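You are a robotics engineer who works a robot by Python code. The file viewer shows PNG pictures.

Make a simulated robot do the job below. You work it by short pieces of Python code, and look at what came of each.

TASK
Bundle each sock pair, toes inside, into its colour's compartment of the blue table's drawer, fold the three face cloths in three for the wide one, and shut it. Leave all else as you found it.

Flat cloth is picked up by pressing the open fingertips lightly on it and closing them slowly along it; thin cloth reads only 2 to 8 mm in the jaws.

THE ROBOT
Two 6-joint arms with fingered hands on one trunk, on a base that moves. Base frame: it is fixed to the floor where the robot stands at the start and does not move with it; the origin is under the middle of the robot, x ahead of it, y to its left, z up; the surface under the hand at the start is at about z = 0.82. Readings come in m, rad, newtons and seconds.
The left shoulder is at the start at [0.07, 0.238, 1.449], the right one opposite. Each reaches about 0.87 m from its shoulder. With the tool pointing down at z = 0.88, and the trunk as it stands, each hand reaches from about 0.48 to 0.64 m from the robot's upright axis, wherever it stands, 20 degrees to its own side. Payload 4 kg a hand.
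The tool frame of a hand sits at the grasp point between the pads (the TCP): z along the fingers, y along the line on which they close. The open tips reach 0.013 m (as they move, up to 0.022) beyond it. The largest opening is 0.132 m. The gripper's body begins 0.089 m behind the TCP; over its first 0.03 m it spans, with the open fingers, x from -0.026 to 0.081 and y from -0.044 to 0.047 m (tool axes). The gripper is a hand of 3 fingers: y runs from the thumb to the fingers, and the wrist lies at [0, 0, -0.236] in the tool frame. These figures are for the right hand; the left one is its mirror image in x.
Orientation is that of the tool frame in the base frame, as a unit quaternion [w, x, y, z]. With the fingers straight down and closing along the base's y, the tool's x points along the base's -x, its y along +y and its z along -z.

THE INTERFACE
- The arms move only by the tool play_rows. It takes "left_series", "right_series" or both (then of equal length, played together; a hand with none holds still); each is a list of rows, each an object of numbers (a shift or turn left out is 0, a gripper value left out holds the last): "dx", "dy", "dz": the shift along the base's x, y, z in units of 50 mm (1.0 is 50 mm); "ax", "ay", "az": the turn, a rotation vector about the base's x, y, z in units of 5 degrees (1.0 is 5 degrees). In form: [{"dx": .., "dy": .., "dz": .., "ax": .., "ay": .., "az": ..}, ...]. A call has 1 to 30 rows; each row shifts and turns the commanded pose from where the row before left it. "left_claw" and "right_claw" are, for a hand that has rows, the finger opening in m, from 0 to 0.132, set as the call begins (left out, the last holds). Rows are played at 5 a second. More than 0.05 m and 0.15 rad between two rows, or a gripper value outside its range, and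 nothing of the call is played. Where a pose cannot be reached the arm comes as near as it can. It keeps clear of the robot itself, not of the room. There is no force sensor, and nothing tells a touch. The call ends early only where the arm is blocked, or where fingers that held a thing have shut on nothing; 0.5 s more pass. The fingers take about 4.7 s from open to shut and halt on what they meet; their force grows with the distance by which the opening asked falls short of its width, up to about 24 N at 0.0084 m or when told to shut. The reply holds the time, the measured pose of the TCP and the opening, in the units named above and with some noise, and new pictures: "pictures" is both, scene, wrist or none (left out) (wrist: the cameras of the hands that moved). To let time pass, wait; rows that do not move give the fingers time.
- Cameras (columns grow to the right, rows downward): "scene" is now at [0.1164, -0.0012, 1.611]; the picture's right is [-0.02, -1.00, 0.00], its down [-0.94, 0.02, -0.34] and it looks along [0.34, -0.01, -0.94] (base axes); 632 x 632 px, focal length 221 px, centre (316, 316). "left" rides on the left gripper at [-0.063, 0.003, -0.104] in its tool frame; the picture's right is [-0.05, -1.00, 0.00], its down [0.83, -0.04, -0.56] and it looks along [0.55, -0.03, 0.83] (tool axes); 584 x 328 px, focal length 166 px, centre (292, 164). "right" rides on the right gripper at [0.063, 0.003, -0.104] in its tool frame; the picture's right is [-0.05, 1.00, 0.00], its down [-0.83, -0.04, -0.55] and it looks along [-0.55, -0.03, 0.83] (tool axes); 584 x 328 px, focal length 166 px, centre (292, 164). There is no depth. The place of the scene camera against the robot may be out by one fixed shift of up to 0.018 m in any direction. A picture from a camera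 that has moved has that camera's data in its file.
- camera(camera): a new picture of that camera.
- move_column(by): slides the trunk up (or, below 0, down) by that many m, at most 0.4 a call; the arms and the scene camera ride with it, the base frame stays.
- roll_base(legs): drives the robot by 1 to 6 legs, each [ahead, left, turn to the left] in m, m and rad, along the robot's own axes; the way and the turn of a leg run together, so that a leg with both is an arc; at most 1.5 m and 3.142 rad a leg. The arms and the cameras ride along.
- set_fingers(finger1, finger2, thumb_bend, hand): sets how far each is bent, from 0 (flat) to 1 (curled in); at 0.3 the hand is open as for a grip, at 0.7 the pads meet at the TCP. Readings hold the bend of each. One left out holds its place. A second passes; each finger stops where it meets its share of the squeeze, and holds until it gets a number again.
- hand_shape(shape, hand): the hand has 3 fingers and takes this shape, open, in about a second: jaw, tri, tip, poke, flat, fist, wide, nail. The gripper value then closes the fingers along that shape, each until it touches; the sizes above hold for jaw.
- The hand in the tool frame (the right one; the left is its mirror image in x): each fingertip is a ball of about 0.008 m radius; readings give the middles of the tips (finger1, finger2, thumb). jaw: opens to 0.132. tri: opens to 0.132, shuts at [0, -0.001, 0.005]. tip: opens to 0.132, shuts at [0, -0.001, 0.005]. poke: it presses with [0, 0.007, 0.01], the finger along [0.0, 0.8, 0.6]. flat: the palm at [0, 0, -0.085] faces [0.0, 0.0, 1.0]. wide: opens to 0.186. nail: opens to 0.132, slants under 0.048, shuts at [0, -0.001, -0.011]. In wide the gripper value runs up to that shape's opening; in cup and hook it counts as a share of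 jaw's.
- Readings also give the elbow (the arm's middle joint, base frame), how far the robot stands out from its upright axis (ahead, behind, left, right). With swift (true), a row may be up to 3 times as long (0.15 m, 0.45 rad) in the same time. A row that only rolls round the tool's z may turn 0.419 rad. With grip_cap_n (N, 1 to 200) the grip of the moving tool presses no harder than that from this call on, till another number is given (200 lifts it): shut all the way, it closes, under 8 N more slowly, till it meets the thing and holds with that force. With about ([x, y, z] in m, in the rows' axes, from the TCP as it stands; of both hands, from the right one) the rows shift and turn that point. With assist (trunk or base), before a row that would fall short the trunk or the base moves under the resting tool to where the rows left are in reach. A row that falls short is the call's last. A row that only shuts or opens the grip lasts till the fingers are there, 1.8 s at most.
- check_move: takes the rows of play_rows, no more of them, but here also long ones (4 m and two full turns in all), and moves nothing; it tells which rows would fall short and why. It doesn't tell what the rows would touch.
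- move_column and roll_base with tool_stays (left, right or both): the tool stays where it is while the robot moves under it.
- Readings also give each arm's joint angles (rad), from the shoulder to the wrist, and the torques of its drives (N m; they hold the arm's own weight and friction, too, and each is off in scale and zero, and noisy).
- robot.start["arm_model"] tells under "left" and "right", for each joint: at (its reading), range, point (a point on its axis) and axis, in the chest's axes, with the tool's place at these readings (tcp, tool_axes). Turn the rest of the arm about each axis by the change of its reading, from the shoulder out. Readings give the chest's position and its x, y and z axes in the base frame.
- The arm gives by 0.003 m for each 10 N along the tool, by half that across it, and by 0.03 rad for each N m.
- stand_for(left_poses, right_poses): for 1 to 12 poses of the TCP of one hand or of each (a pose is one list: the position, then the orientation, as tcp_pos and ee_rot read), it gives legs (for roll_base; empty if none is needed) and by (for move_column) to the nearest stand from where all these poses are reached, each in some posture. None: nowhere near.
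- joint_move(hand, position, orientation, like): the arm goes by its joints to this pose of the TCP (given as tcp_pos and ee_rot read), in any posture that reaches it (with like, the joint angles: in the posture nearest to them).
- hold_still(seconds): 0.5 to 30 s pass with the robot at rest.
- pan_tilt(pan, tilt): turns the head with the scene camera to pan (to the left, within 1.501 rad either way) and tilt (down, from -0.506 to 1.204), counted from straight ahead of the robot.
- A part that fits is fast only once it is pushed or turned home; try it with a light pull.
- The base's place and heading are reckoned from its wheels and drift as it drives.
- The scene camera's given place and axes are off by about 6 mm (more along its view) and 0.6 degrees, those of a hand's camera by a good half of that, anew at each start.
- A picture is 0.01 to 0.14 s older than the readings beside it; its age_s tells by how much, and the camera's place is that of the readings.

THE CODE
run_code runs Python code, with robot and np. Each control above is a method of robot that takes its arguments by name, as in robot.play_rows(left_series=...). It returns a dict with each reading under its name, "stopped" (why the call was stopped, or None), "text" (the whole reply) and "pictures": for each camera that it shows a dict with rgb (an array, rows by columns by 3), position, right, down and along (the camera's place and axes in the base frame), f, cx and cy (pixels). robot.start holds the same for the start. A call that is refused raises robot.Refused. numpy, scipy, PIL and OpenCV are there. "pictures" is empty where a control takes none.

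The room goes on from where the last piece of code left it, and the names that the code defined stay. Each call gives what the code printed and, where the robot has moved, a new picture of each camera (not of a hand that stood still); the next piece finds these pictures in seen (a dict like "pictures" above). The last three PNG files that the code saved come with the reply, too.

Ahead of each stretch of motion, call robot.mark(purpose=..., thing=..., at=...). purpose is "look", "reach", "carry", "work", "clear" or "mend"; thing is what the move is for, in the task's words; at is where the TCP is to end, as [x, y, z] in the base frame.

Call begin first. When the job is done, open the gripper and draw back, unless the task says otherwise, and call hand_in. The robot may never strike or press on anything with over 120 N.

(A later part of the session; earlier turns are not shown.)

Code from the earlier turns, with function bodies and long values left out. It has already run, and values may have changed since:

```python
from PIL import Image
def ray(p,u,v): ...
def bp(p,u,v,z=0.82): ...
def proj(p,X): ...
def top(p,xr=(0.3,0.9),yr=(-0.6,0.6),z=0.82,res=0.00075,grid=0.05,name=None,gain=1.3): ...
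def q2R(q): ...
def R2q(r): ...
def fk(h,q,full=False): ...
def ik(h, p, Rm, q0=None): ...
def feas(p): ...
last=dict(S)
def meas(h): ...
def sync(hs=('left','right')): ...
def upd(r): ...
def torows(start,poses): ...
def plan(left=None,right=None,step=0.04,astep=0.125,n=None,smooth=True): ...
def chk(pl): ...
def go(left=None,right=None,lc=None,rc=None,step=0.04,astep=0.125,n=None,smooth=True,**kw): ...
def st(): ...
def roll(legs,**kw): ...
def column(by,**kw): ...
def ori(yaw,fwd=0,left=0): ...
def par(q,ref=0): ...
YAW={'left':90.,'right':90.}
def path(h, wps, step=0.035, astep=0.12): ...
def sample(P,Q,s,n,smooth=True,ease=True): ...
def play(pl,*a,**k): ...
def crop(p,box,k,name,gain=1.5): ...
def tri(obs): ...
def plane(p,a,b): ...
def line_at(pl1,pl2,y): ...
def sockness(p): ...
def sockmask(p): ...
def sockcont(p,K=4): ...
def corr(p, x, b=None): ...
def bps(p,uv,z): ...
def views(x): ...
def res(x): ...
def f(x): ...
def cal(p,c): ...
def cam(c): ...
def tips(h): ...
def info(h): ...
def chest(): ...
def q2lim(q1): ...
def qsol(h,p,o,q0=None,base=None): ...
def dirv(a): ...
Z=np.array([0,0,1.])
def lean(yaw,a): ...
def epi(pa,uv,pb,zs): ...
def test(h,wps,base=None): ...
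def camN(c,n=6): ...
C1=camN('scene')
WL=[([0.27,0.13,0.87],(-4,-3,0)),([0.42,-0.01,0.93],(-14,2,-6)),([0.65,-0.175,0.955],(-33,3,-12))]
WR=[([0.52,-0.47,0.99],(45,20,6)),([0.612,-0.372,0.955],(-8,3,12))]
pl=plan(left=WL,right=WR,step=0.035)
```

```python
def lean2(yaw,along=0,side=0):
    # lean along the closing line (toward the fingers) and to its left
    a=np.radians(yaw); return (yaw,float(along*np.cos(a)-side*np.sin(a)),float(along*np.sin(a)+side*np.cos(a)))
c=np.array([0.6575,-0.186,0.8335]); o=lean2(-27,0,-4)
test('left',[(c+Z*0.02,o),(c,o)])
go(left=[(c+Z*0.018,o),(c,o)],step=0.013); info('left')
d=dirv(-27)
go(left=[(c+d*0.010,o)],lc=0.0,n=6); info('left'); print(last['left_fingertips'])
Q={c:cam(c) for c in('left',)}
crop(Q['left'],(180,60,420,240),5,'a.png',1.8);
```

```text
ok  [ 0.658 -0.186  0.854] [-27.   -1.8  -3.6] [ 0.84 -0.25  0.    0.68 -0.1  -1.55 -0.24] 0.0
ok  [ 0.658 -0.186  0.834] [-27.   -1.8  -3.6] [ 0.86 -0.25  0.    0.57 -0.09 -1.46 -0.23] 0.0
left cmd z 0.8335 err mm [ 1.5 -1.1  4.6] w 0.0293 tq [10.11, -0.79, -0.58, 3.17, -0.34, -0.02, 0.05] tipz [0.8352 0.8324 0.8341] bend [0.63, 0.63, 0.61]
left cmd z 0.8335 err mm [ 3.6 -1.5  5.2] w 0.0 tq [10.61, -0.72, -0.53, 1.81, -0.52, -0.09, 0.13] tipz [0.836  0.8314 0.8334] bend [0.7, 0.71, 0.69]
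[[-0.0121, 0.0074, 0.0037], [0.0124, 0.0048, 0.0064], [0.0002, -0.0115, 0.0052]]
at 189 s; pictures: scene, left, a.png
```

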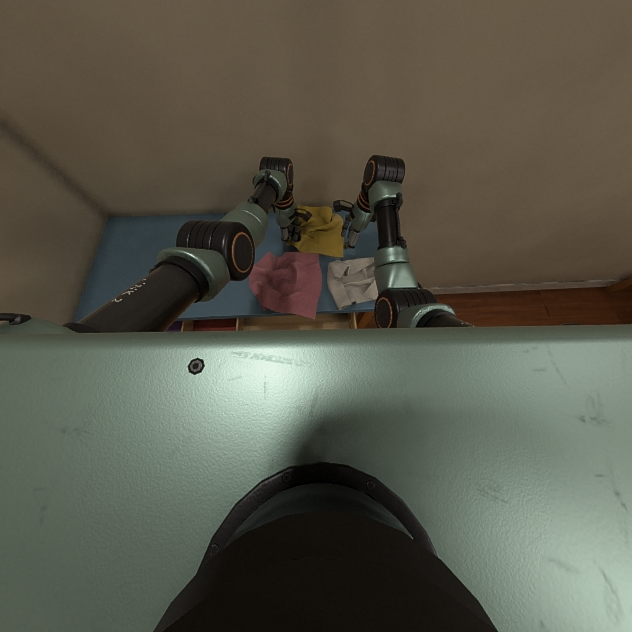

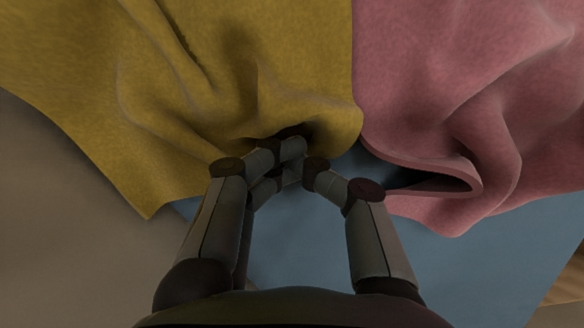

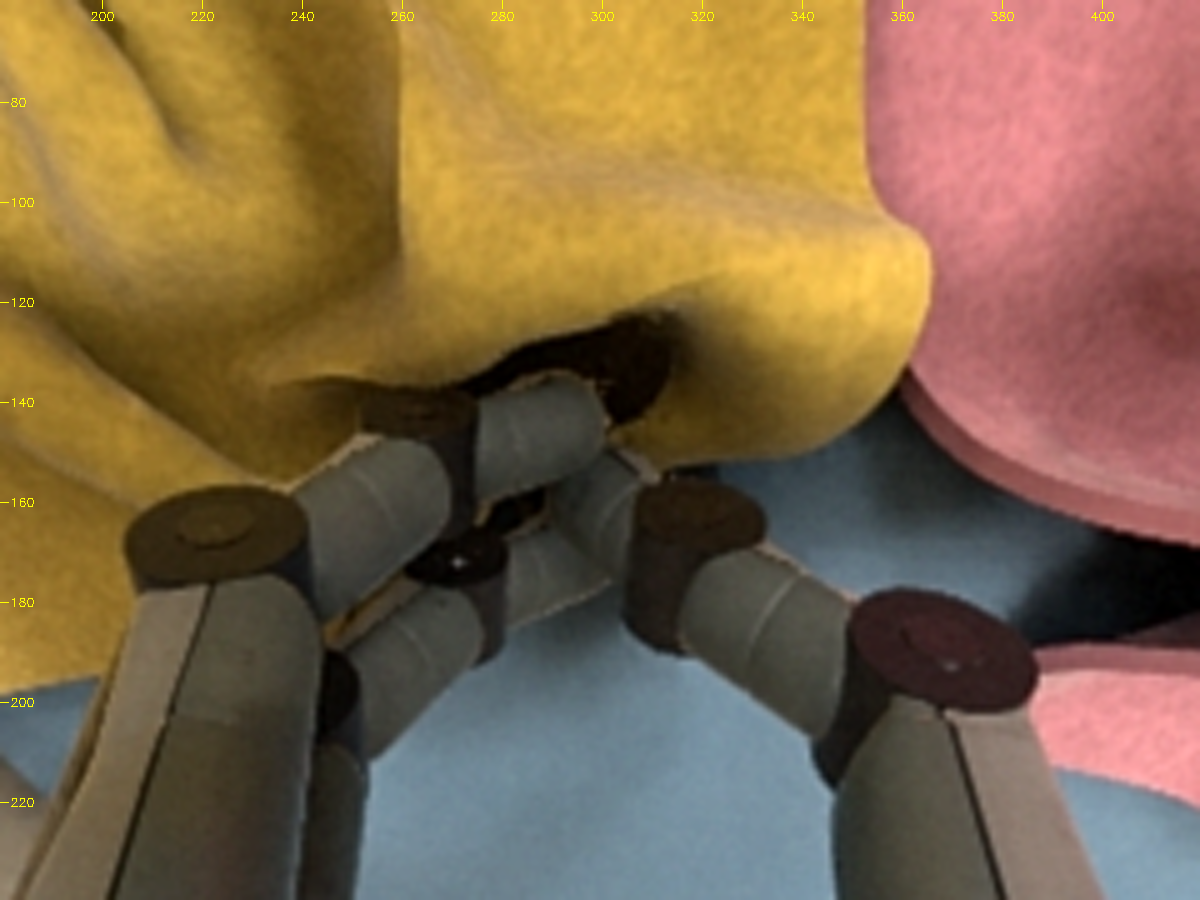

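```python
robot.mark(purpose='mend',thing='yellow face cloth',at=[0.66,-0.18,0.875])
go(left=[([0.662,-0.182,0.872],lean2(-27,0,-5))],step=0.013); info('left')
Q={c:camN(c,3) for c in('left','scene')}
crop(Q['left'],(180,40,420,220),5,'a.png',1.8); top(Q['left'],xr=(0.56,0.78),yr=(-0.3,-0.08),z=0.826,res=0.0003,name='b.png',gain=1.5);
```

```text
left cmd z 0.8720 err mm [-1.6  0.7 -0.2] w 0.0 tq [16.1, -3.31, -0.45, 5.61, 0.11, 0.12, 0.07] tipz [0.8703 0.8672 0.8704] bend [0.73, 0.73, 0.74]
at 191 s; pictures: scene, left, a.png, b.png
```

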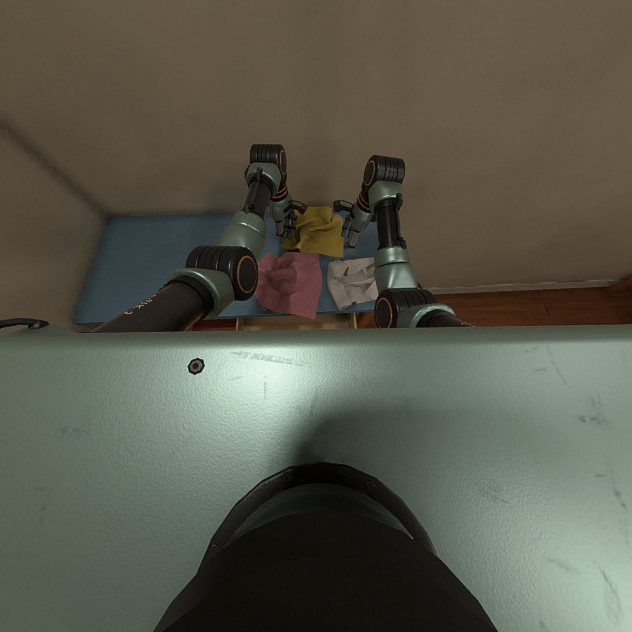

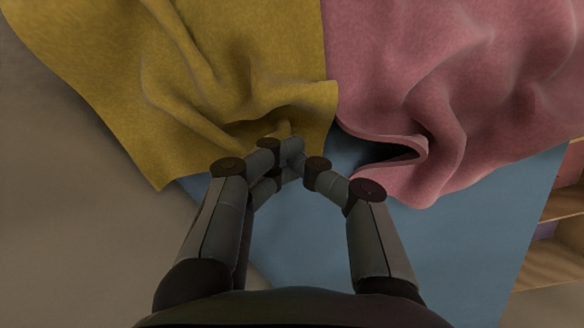

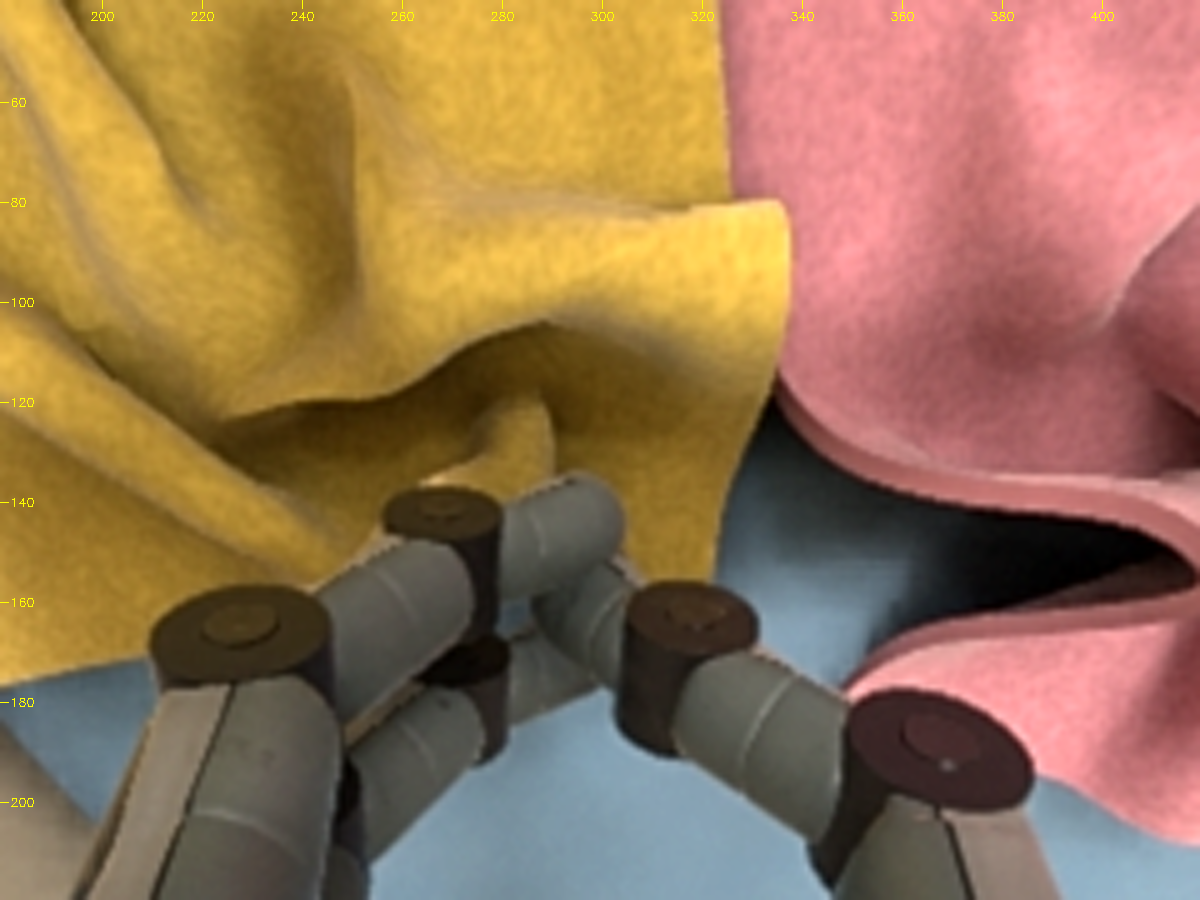

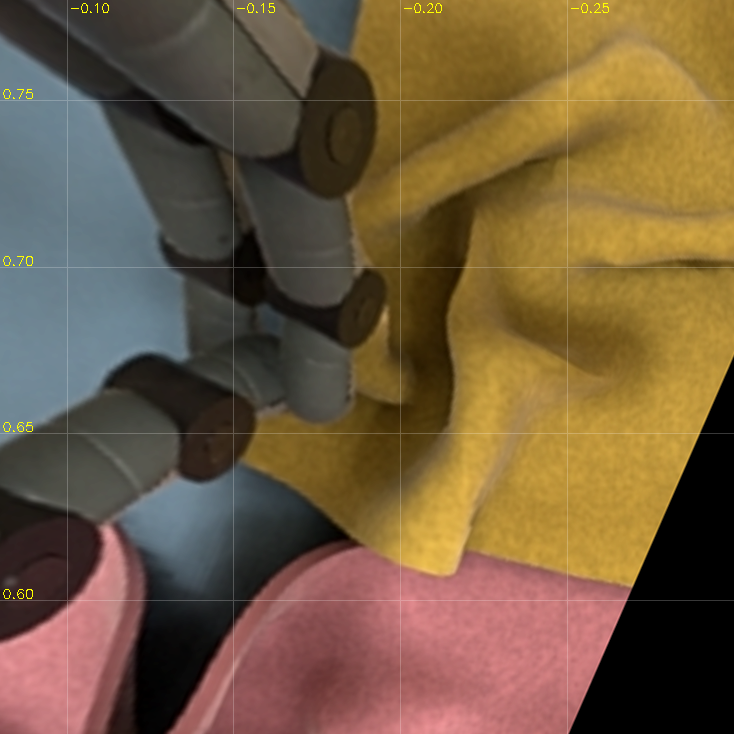

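```python
c=np.array([0.623,-0.3455,0.835]); o=lean2(-7,0,5)
test('right',[(c+Z*0.02,o),(c,o)])
robot.mark(purpose='reach',thing='yellow face cloth',at=c.tolist())
go(left=[([0.658,-0.15,0.885],lean2(-27,2,-12))],right=[(c+Z*0.018,lean2(-7,0,7)),(c,o)],lc=0.04,rc=0.04,step=0.013); info('right')
Q={k:cam(k) for k in('right',)}
crop(Q['right'],(180,60,420,240),4,'a.png',1.6)
d=dirv(-7)
go(right=[(c+d*0.016,o)],rc=0.0,n=8); info('right'); print(last['right_fingertips'])
Q={k:cam(k) for k in('right','left')}
crop(Q['right'],(180,60,420,240),4,'b.png',1.6); top(Q['left'],xr=(0.56,0.78),yr=(-0.3,-0.08),z=0.826,res=0.0003,name='c.png',gain=1.5);
```

```text
NO  [ 0.623 -0.346  0.855] [-7.   0.6  5. ] [ 0.63 -0.26  0.    1.03 -0.13 -1.66  0.23] 0.0
ok  [ 0.623 -0.346  0.835] [-7.   0.6  5. ] [ 0.63 -0.26  0.    0.97 -0.12 -1.6   0.23] 0.0
right cmd z 0.8350 err mm [ 0.8 -0.1  1.9] w 0.0399 tq [12.27, -4.32, 0.07, 5.1, 0.14, 0.01, -0.03] tipz [0.8336 0.8311 0.8325] bend [0.58, 0.58, 0.58]
right cmd z 0.8350 err mm [1.3 0.  3.1] w 0.0 tq [12.14, -2.73, 0.06, 3.95, 0.07, -0.22, -0.04] tipz [0.8323 0.8313 0.8329] bend [0.71, 0.7, 0.7]
[[0.0124, 0.005, 0.0069], [-0.0118, 0.0079, 0.0059], [-0.0002, -0.0117, 0.0051]]
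at 195 s; pictures: scene, right, left, a.png, b.png, c.png
```

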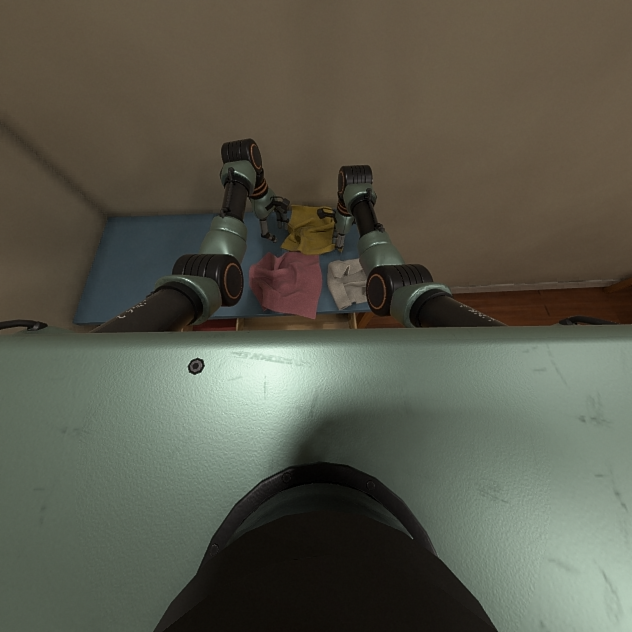

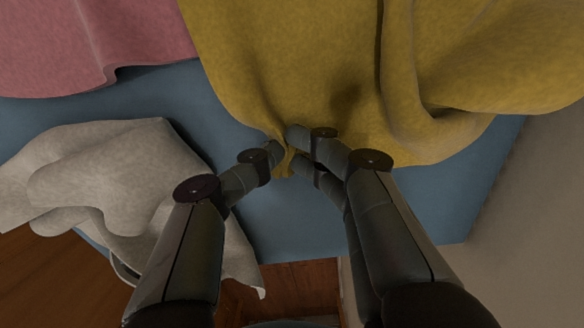

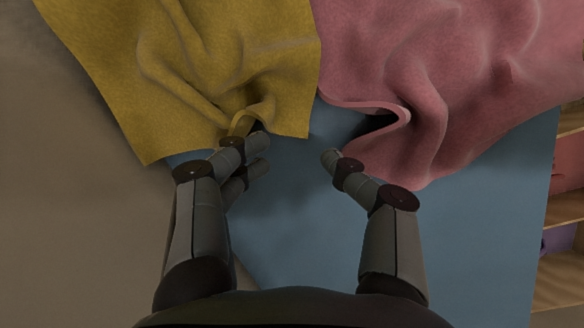

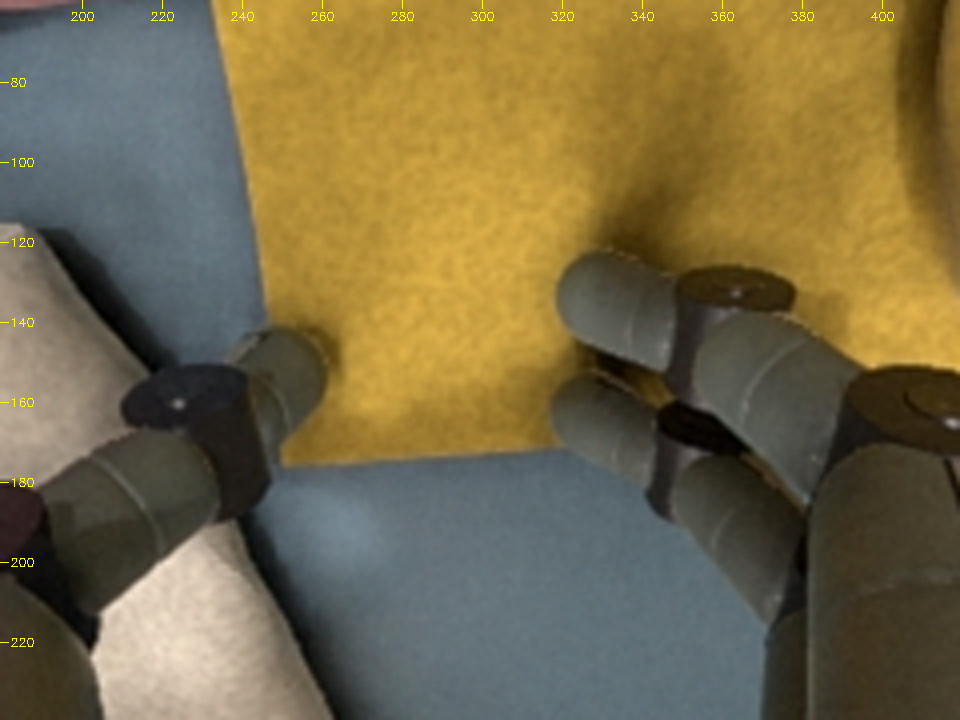

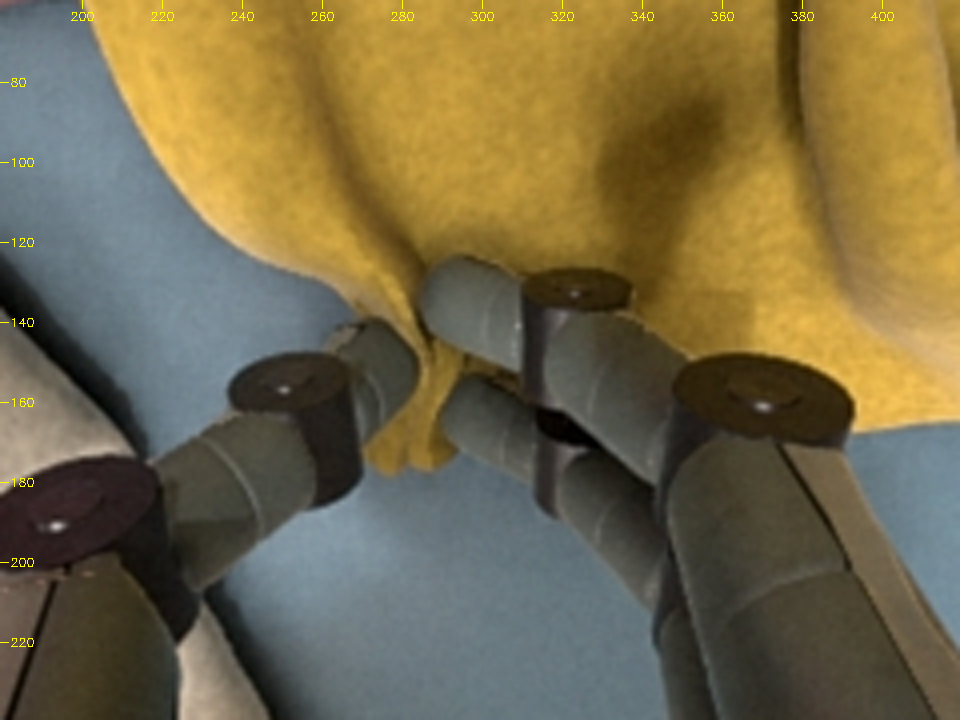

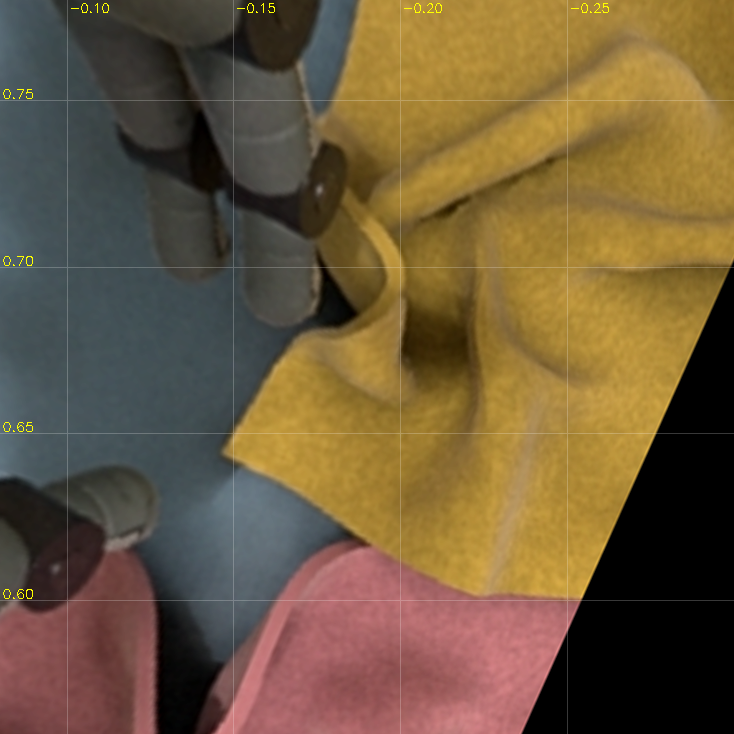

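```python
c=np.array([0.6535,-0.176,0.8355]); o=lean2(-30,6,-3); d=dirv(-30)
test('left',[(c+Z*0.02,o),(c,o)])
robot.mark(purpose='reach',thing='yellow face cloth',at=c.tolist())
go(left=[(c+Z*0.016-d*0.006,o),(c,o)],lc=0.034,step=0.013); info('left')
Q={k:cam(k) for k in('left',)}
crop(Q['left'],(180,60,420,240),4,'a.png',1.8)
go(left=[(c+d*0.014-Z*0.001,o)],lc=0.0,n=7); info('left'); print(last['left_fingertips'])
Q={k:cam(k) for k in('left',)}
crop(Q['left'],(180,60,420,240),4,'b.png',1.8);
```

```text
ok  [ 0.654 -0.176  0.856] [-30.    3.7  -5.6] [ 0.68 -0.25  0.    0.97 -0.11 -1.57 -0.34] 0.0
ok  [ 0.654 -0.176  0.836] [-30.    3.7  -5.6] [ 0.68 -0.24  0.    0.9  -0.1  -1.51 -0.34] 0.0
left cmd z 0.8355 err mm [-1.7  0.2  2.1] w 0.0346 tq [13.06, -2.02, -0.5, 5.49, 0.02, 0.33, 0.0] tipz [0.8364 0.8343 0.8312] bend [0.61, 0.6, 0.59]
left cmd z 0.8345 err mm [-0.2 -0.6  4.4] w 0.0015 tq [10.63, -2.11, -0.65, 3.07, -0.32, -0.19, 0.08] tipz [0.8356 0.8324 0.8318] bend [0.7, 0.69, 0.67]
[[-0.0115, 0.0081, 0.0049], [0.012, 0.0079, 0.0067], [0.0006, -0.0166, 0.0053]]
at 199 s; pictures: scene, left, a.png, b.png
```

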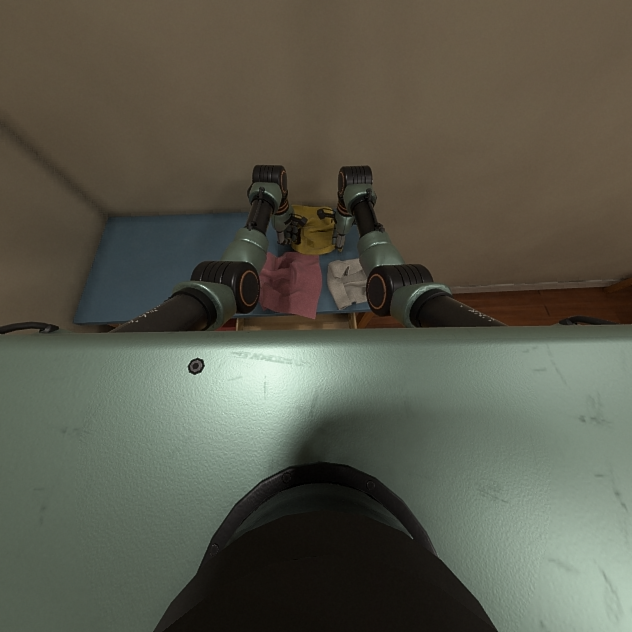

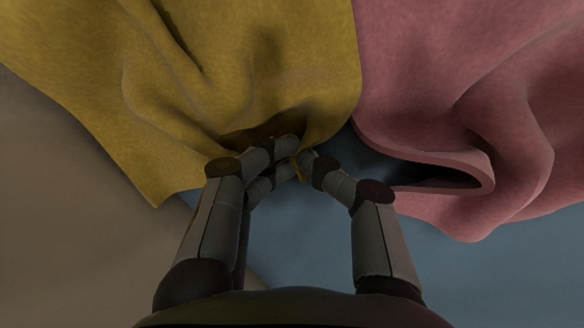

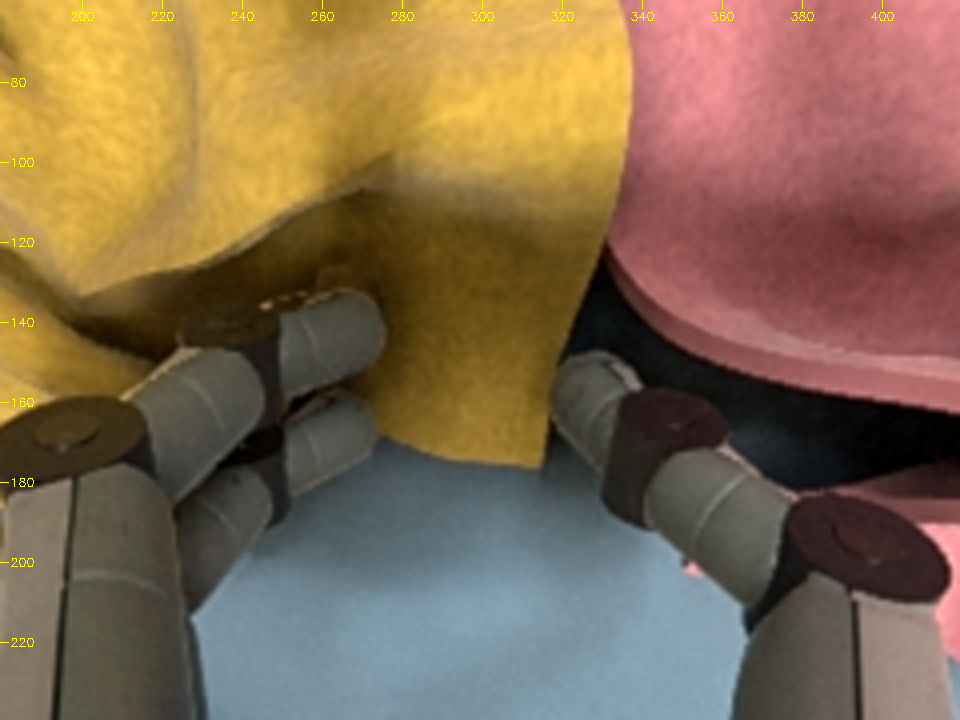

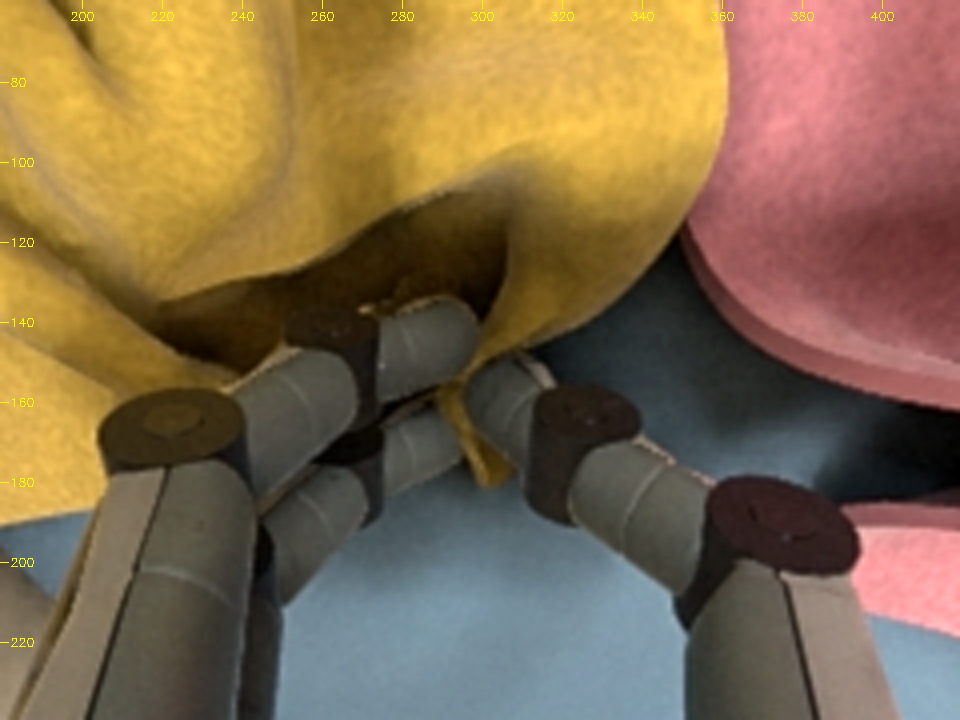

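```python
WL=[([0.668,-0.178,0.86],(-24,6,-9)),([0.675,-0.158,0.94],(-8,14,-14))]
WR=[([0.641,-0.348,0.86],(-6,4,9)),([0.665,-0.358,0.94],(-3,14,14))]
test('left',WL); test('right',WR)
robot.mark(purpose='carry',thing='yellow face cloth',at=[0.72,-0.14,1.15])
go(left=WL,right=WR,step=0.018); info('left'); info('right'); print(last['left_fingertips'],last['right_fingertips'])
Q={k:cam(k) for k in('scene','left','right')}
crop(Q['scene'],(220,150,420,330),5,'a.png',1.6);
```

```text
ok  [ 0.668 -0.178  0.86 ] [-24   6  -9] [ 0.69 -0.22  0.    0.95 -0.04 -1.52 -0.25] 0.0
ok  [ 0.675 -0.158  0.94 ] [ -8  14 -14] [ 0.61 -0.19  0.    1.33  0.06 -1.67 -0.  ] 0.0
ok  [ 0.641 -0.348  0.86 ] [-6  4  9] [ 0.65 -0.22  0.    1.03 -0.03 -1.6   0.19] 0.0
ok  [ 0.665 -0.358  0.94 ] [-3 14 14] [ 0.62 -0.19  0.    1.31  0.07 -1.68  0.12] 0.0
left cmd z 0.9400 err mm [-2.3  0.5 -0.5] w 0.0015 tq [14.26, -1.99, -0.74, 6.22, 0.29, 0.22, 0.02] tipz [0.9401 0.9341 0.9359] bend [0.72, 0.71, 0.69]
right cmd z 0.9400 err mm [ 0.5 -0.8 -0.7] w 0.0 tq [15.21, -2.71, 0.18, 6.04, 0.22, 0.38, -0.05] tipz [0.9378 0.9318 0.9333] bend [0.71, 0.71, 0.7]
[[-0.0125, 0.0046, 0.0034], [0.012, 0.0048, 0.0045], [0.0003, -0.0072, 0.0017]] [[0.0118, 0.0041, 0.0056], [-0.0127, 0.0051, 0.0058], [-0.0002, -0.0096, 0.0041]]
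at 201 s; pictures: scene, right, left, a.png
```

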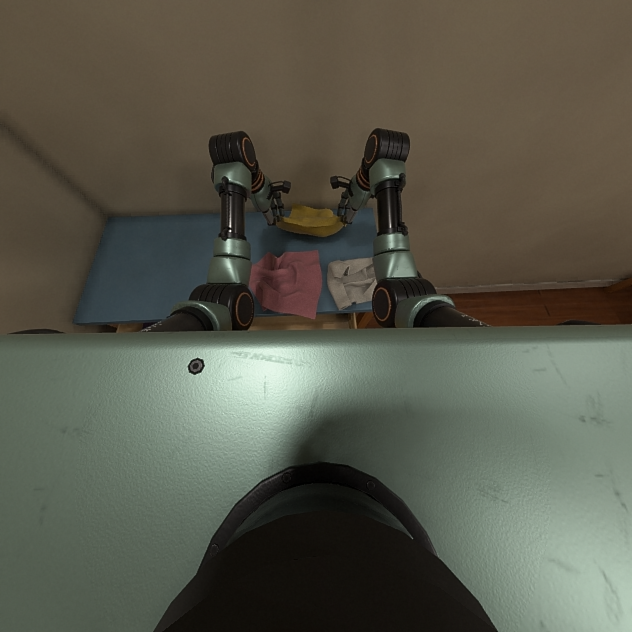

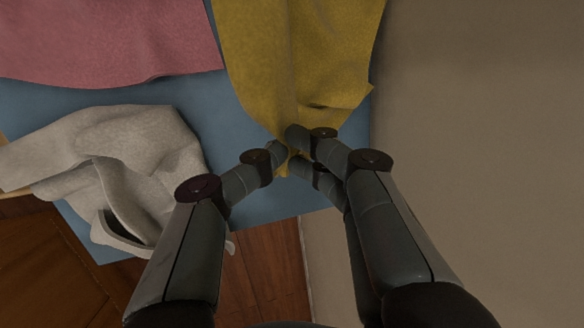

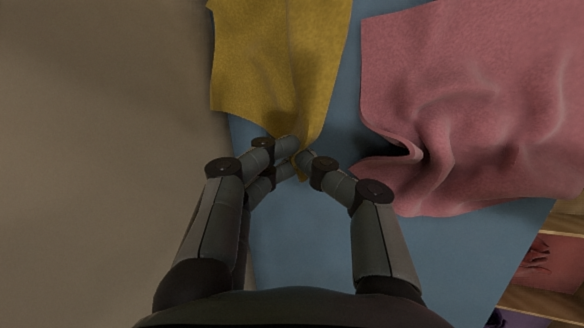

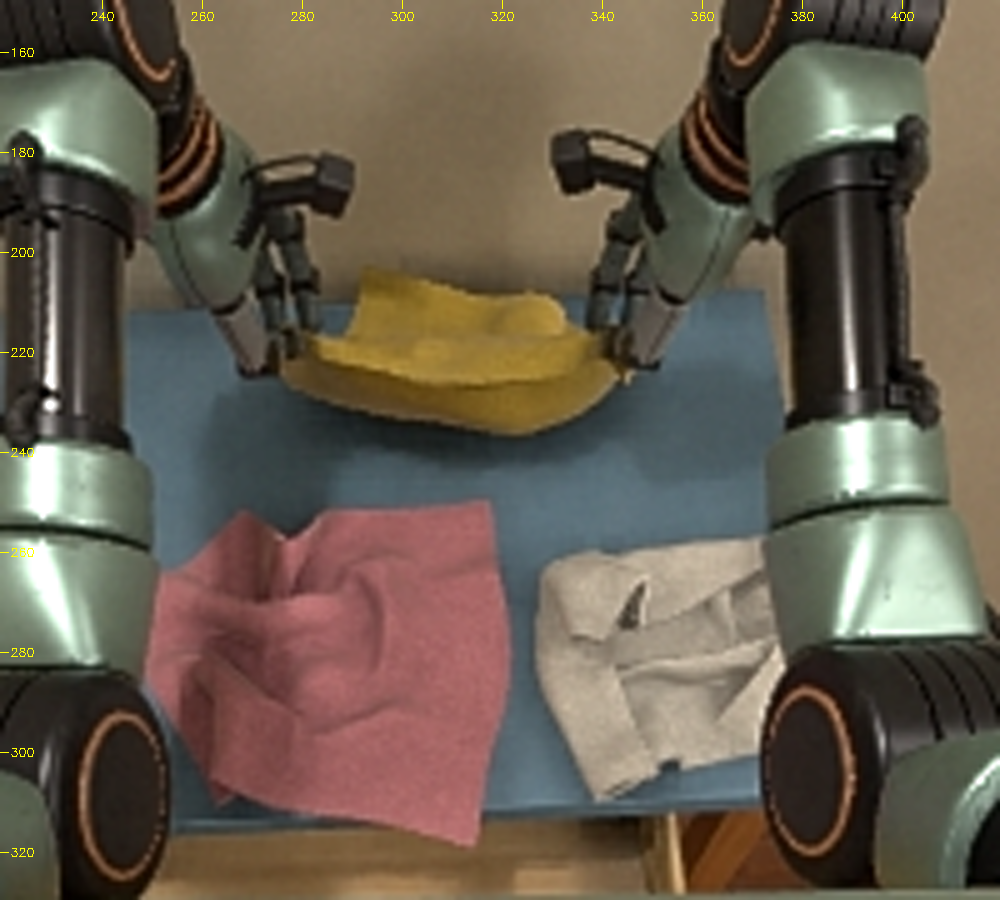

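```python
WL=[([0.685,-0.154,1.03],(-3,24,-16)),([0.69,-0.152,1.125],(-2,33,-18))]
WR=[([0.676,-0.366,1.03],(-2,24,16)),([0.681,-0.367,1.125],(-2,33,18))]
test('left',WL); test('right',WR)
go(left=WL,right=WR,step=0.022); info('left'); info('right'); print(last['left_fingertips'],last['right_fingertips'])
Q={k:cam(k) for k in('scene','left','right')}
crop(Q['scene'],(220,100,420,300),5,'a.png',1.6);
```

```text
ok  [ 0.685 -0.154  1.03 ] [ -3  24 -16] [ 0.62 -0.2   0.    1.58  0.06 -1.75  0.09] 0.0
ok  [ 0.69  -0.152  1.125] [ -2  33 -18] [ 0.69 -0.21  0.    1.74  0.07 -1.82  0.12] 0.0
ok  [ 0.676 -0.366  1.03 ] [-2 24 16] [ 0.63 -0.19  0.    1.56  0.1  -1.76  0.12] 0.0
ok  [ 0.681 -0.367  1.125] [-2 33 18] [ 0.7  -0.2   0.    1.72  0.13 -1.83  0.15] 0.0
left cmd z 1.1250 err mm [-2.2  0.  -0.4] w 0.0011 tq [13.67, -0.37, -0.51, 4.91, -0.38, 0.64, 0.08] tipz [1.1278 1.1185 1.1193] bend [0.71, 0.71, 0.69]
right cmd z 1.1250 err mm [0.4 0.  0.3] w 0.0 tq [14.98, -0.52, 0.17, 5.14, -0.34, 0.59, -0.03] tipz [1.1266 1.1194 1.117 ] bend [0.71, 0.71, 0.7]
[[-0.0125, 0.0046, 0.0034], [0.0124, 0.0043, 0.0064], [0.0003, -0.0072, 0.0017]] [[0.0116, 0.0052, 0.0063], [-0.0127, 0.0051, 0.0058], [-0.0002, -0.0096, 0.0041]]
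at 205 s; pictures: scene, right, left, a.png
```

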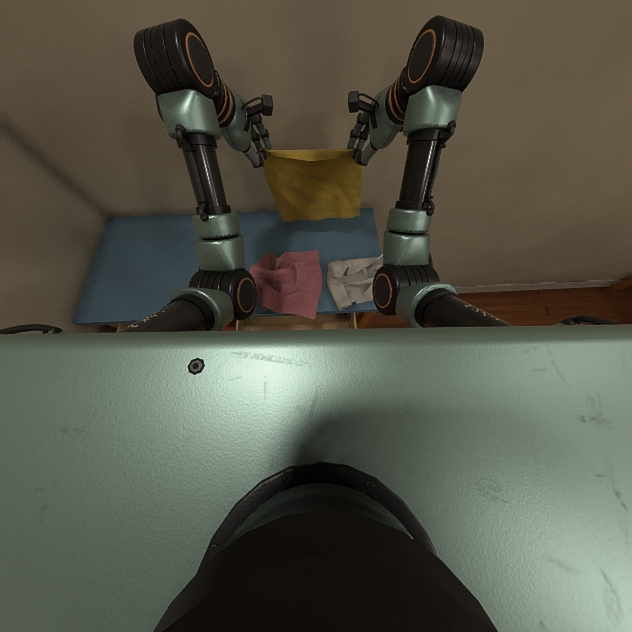

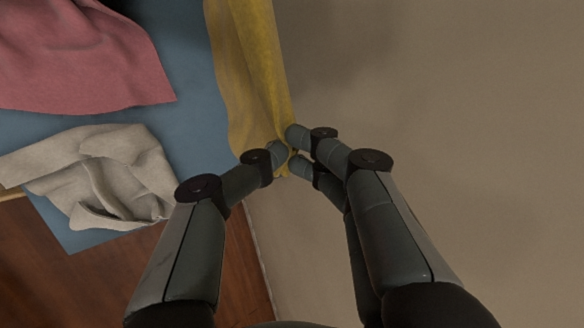

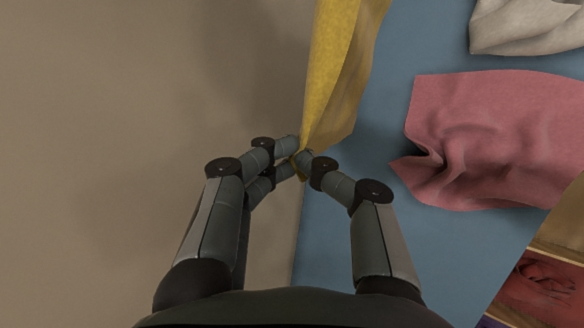

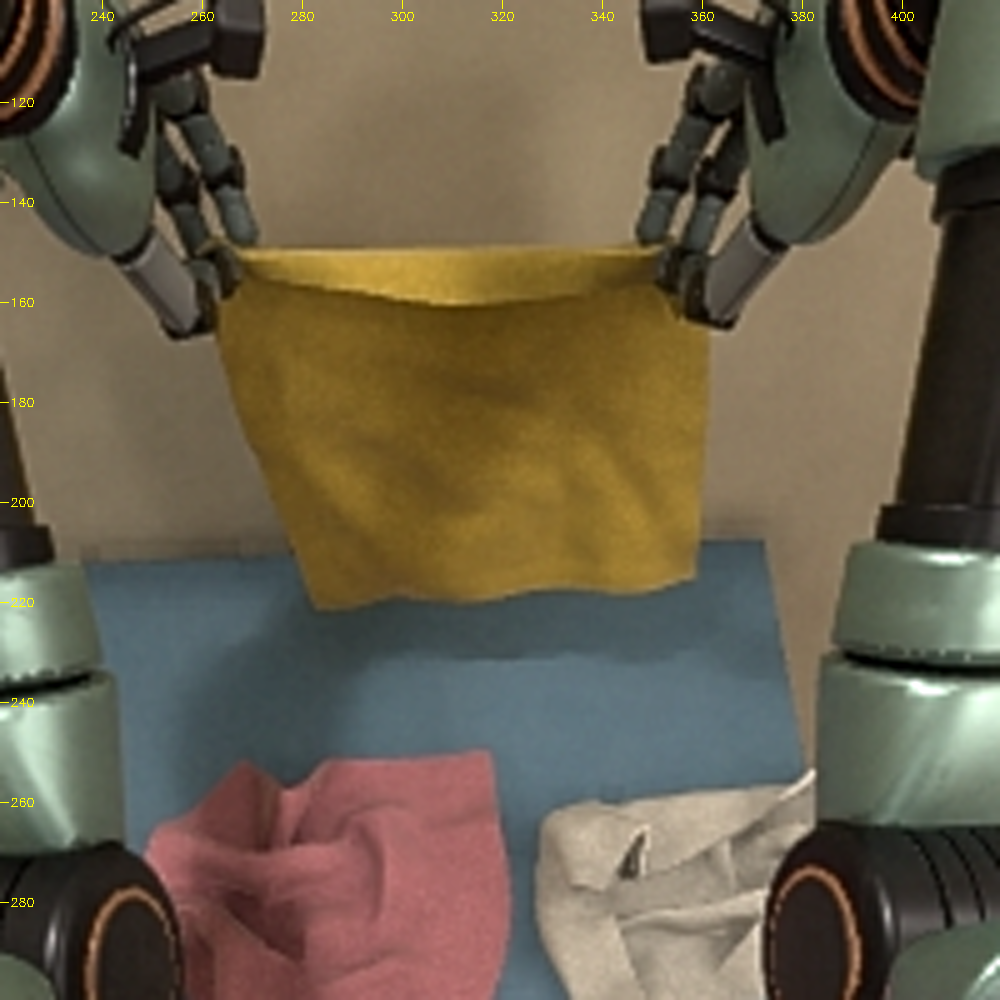

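```python
a=crop(Q['left'],(270,0,420,200),4,None,1.8); b=crop(Q['right'],(180,0,330,200),4,None,1.8)
Image.fromarray(np.hstack([a,b])).save('a.png')
epi(Q['scene'],(282.5,221.5),Q['left'],[0.86,0.88,0.89,0.9,0.91])
epi(Q['scene'],(358.5,215),Q['right'],[0.86,0.88,0.89,0.9,0.91])
```

```text
0.86 [ 0.72  -0.162  0.86 ] [346. 131.]
0.88 [ 0.701 -0.165  0.88 ] [353.1 131.4]
0.89 [ 0.691 -0.166  0.89 ] [357.2 131.5]
0.9 [ 0.682 -0.167  0.9  ] [361.6 131.7]
0.91 [ 0.672 -0.169  0.91 ] [366.3 131.9]
0.86 [ 0.734 -0.432  0.86 ] [258.2 163.3]
0.88 [ 0.715 -0.426  0.88 ] [252.2 164.7]
0.89 [ 0.705 -0.422  0.89 ] [248.8 165.4]
0.9 [ 0.695 -0.419  0.9  ] [245.2 166.2]
0.91 [ 0.686 -0.416  0.91 ] [241.2 167.1]
at 205 s; pictures: a.png
```

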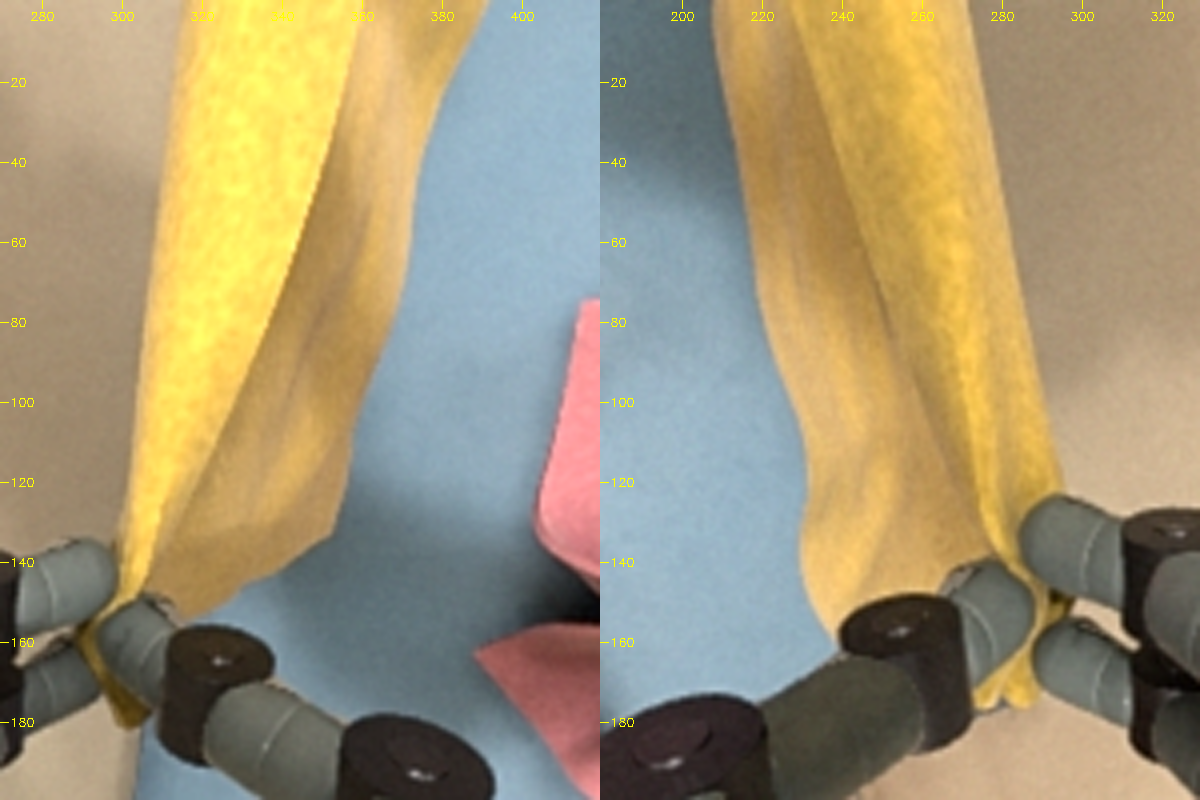

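```python
def roll_to(x,y,th=0.0,**kw):
    x0,y0,t0=last['robot x, y, heading']; m=(t0+th)/2; dx,dy=x-x0,y-y0
    return roll([[dx*np.cos(m)+dy*np.sin(m),-dx*np.sin(m)+dy*np.cos(m),th-t0]],**kw)
robot.mark(purpose='carry',thing='yellow face cloth',at=[0.755,0.235,1.09])
roll_to(0.10,0.13,0); st()
yc=last['robot x, y, heading'][1]
WL=[([0.752,yc+0.106,1.088],(0,31,-17))]; WR=[([0.752,yc-0.106,1.062],(0,31,17))]
test('left',WL); test('right',WR)
go(left=WL,right=WR,step=0.012); st()
Q={k:cam(k) for k in('scene','left','right')}
crop(Q['scene'],(220,100,420,300),5,'a.png',1.6)
a=crop(Q['left'],(270,0,420,200),4,None,1.8); b=crop(Q['right'],(180,0,330,200),4,None,1.8)
Image.fromarray(np.hstack([a,b])).save('b.png')
```

```text
left tcp [0.7448 0.2395 1.1241] err mm [0. 0. 0.] rot err 0.0 w 0.0011 q [0.682, -0.216, 0.0, 1.758, 0.063, -1.831, 0.126]
right tcp [0.7485 0.0247 1.1248] err mm [0. 0. 0.] rot err 0.0 w 0.0 q [0.7, -0.202, 0.0, 1.731, 0.117, -1.838, 0.15]
base [0.0913, 0.1239, 0.007] chest [0.0997, 0.1225, 1.3161] t 208.8
ok  [0.752 0.23  1.088] [  0  31 -17] [ 0.66 -0.22  0.    1.66  0.07 -1.76  0.11] 0.0
ok  [0.752 0.018 1.062] [ 0 31 17] [ 0.6  -0.19  0.    1.67  0.08 -1.71  0.11] 0.0
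left tcp [0.7518 0.2287 1.0876] err mm [-0.2 -1.2 -0.4] rot err 0.002 w 0.0011 q [0.656, -0.222, 0.0, 1.674, 0.068, -1.766, 0.106]
right tcp [0.7513 0.0172 1.0621] err mm [-0.7 -0.7  0.1] rot err 0.003 w 0.0 q [0.6, -0.199, 0.0, 1.682, 0.075, -1.719, 0.112]
base [0.0914, 0.1239, 0.007] chest [0.0994, 0.1216, 1.3162] t 211.5
at 212 s; pictures: scene, right, left, a.png, b.png
```

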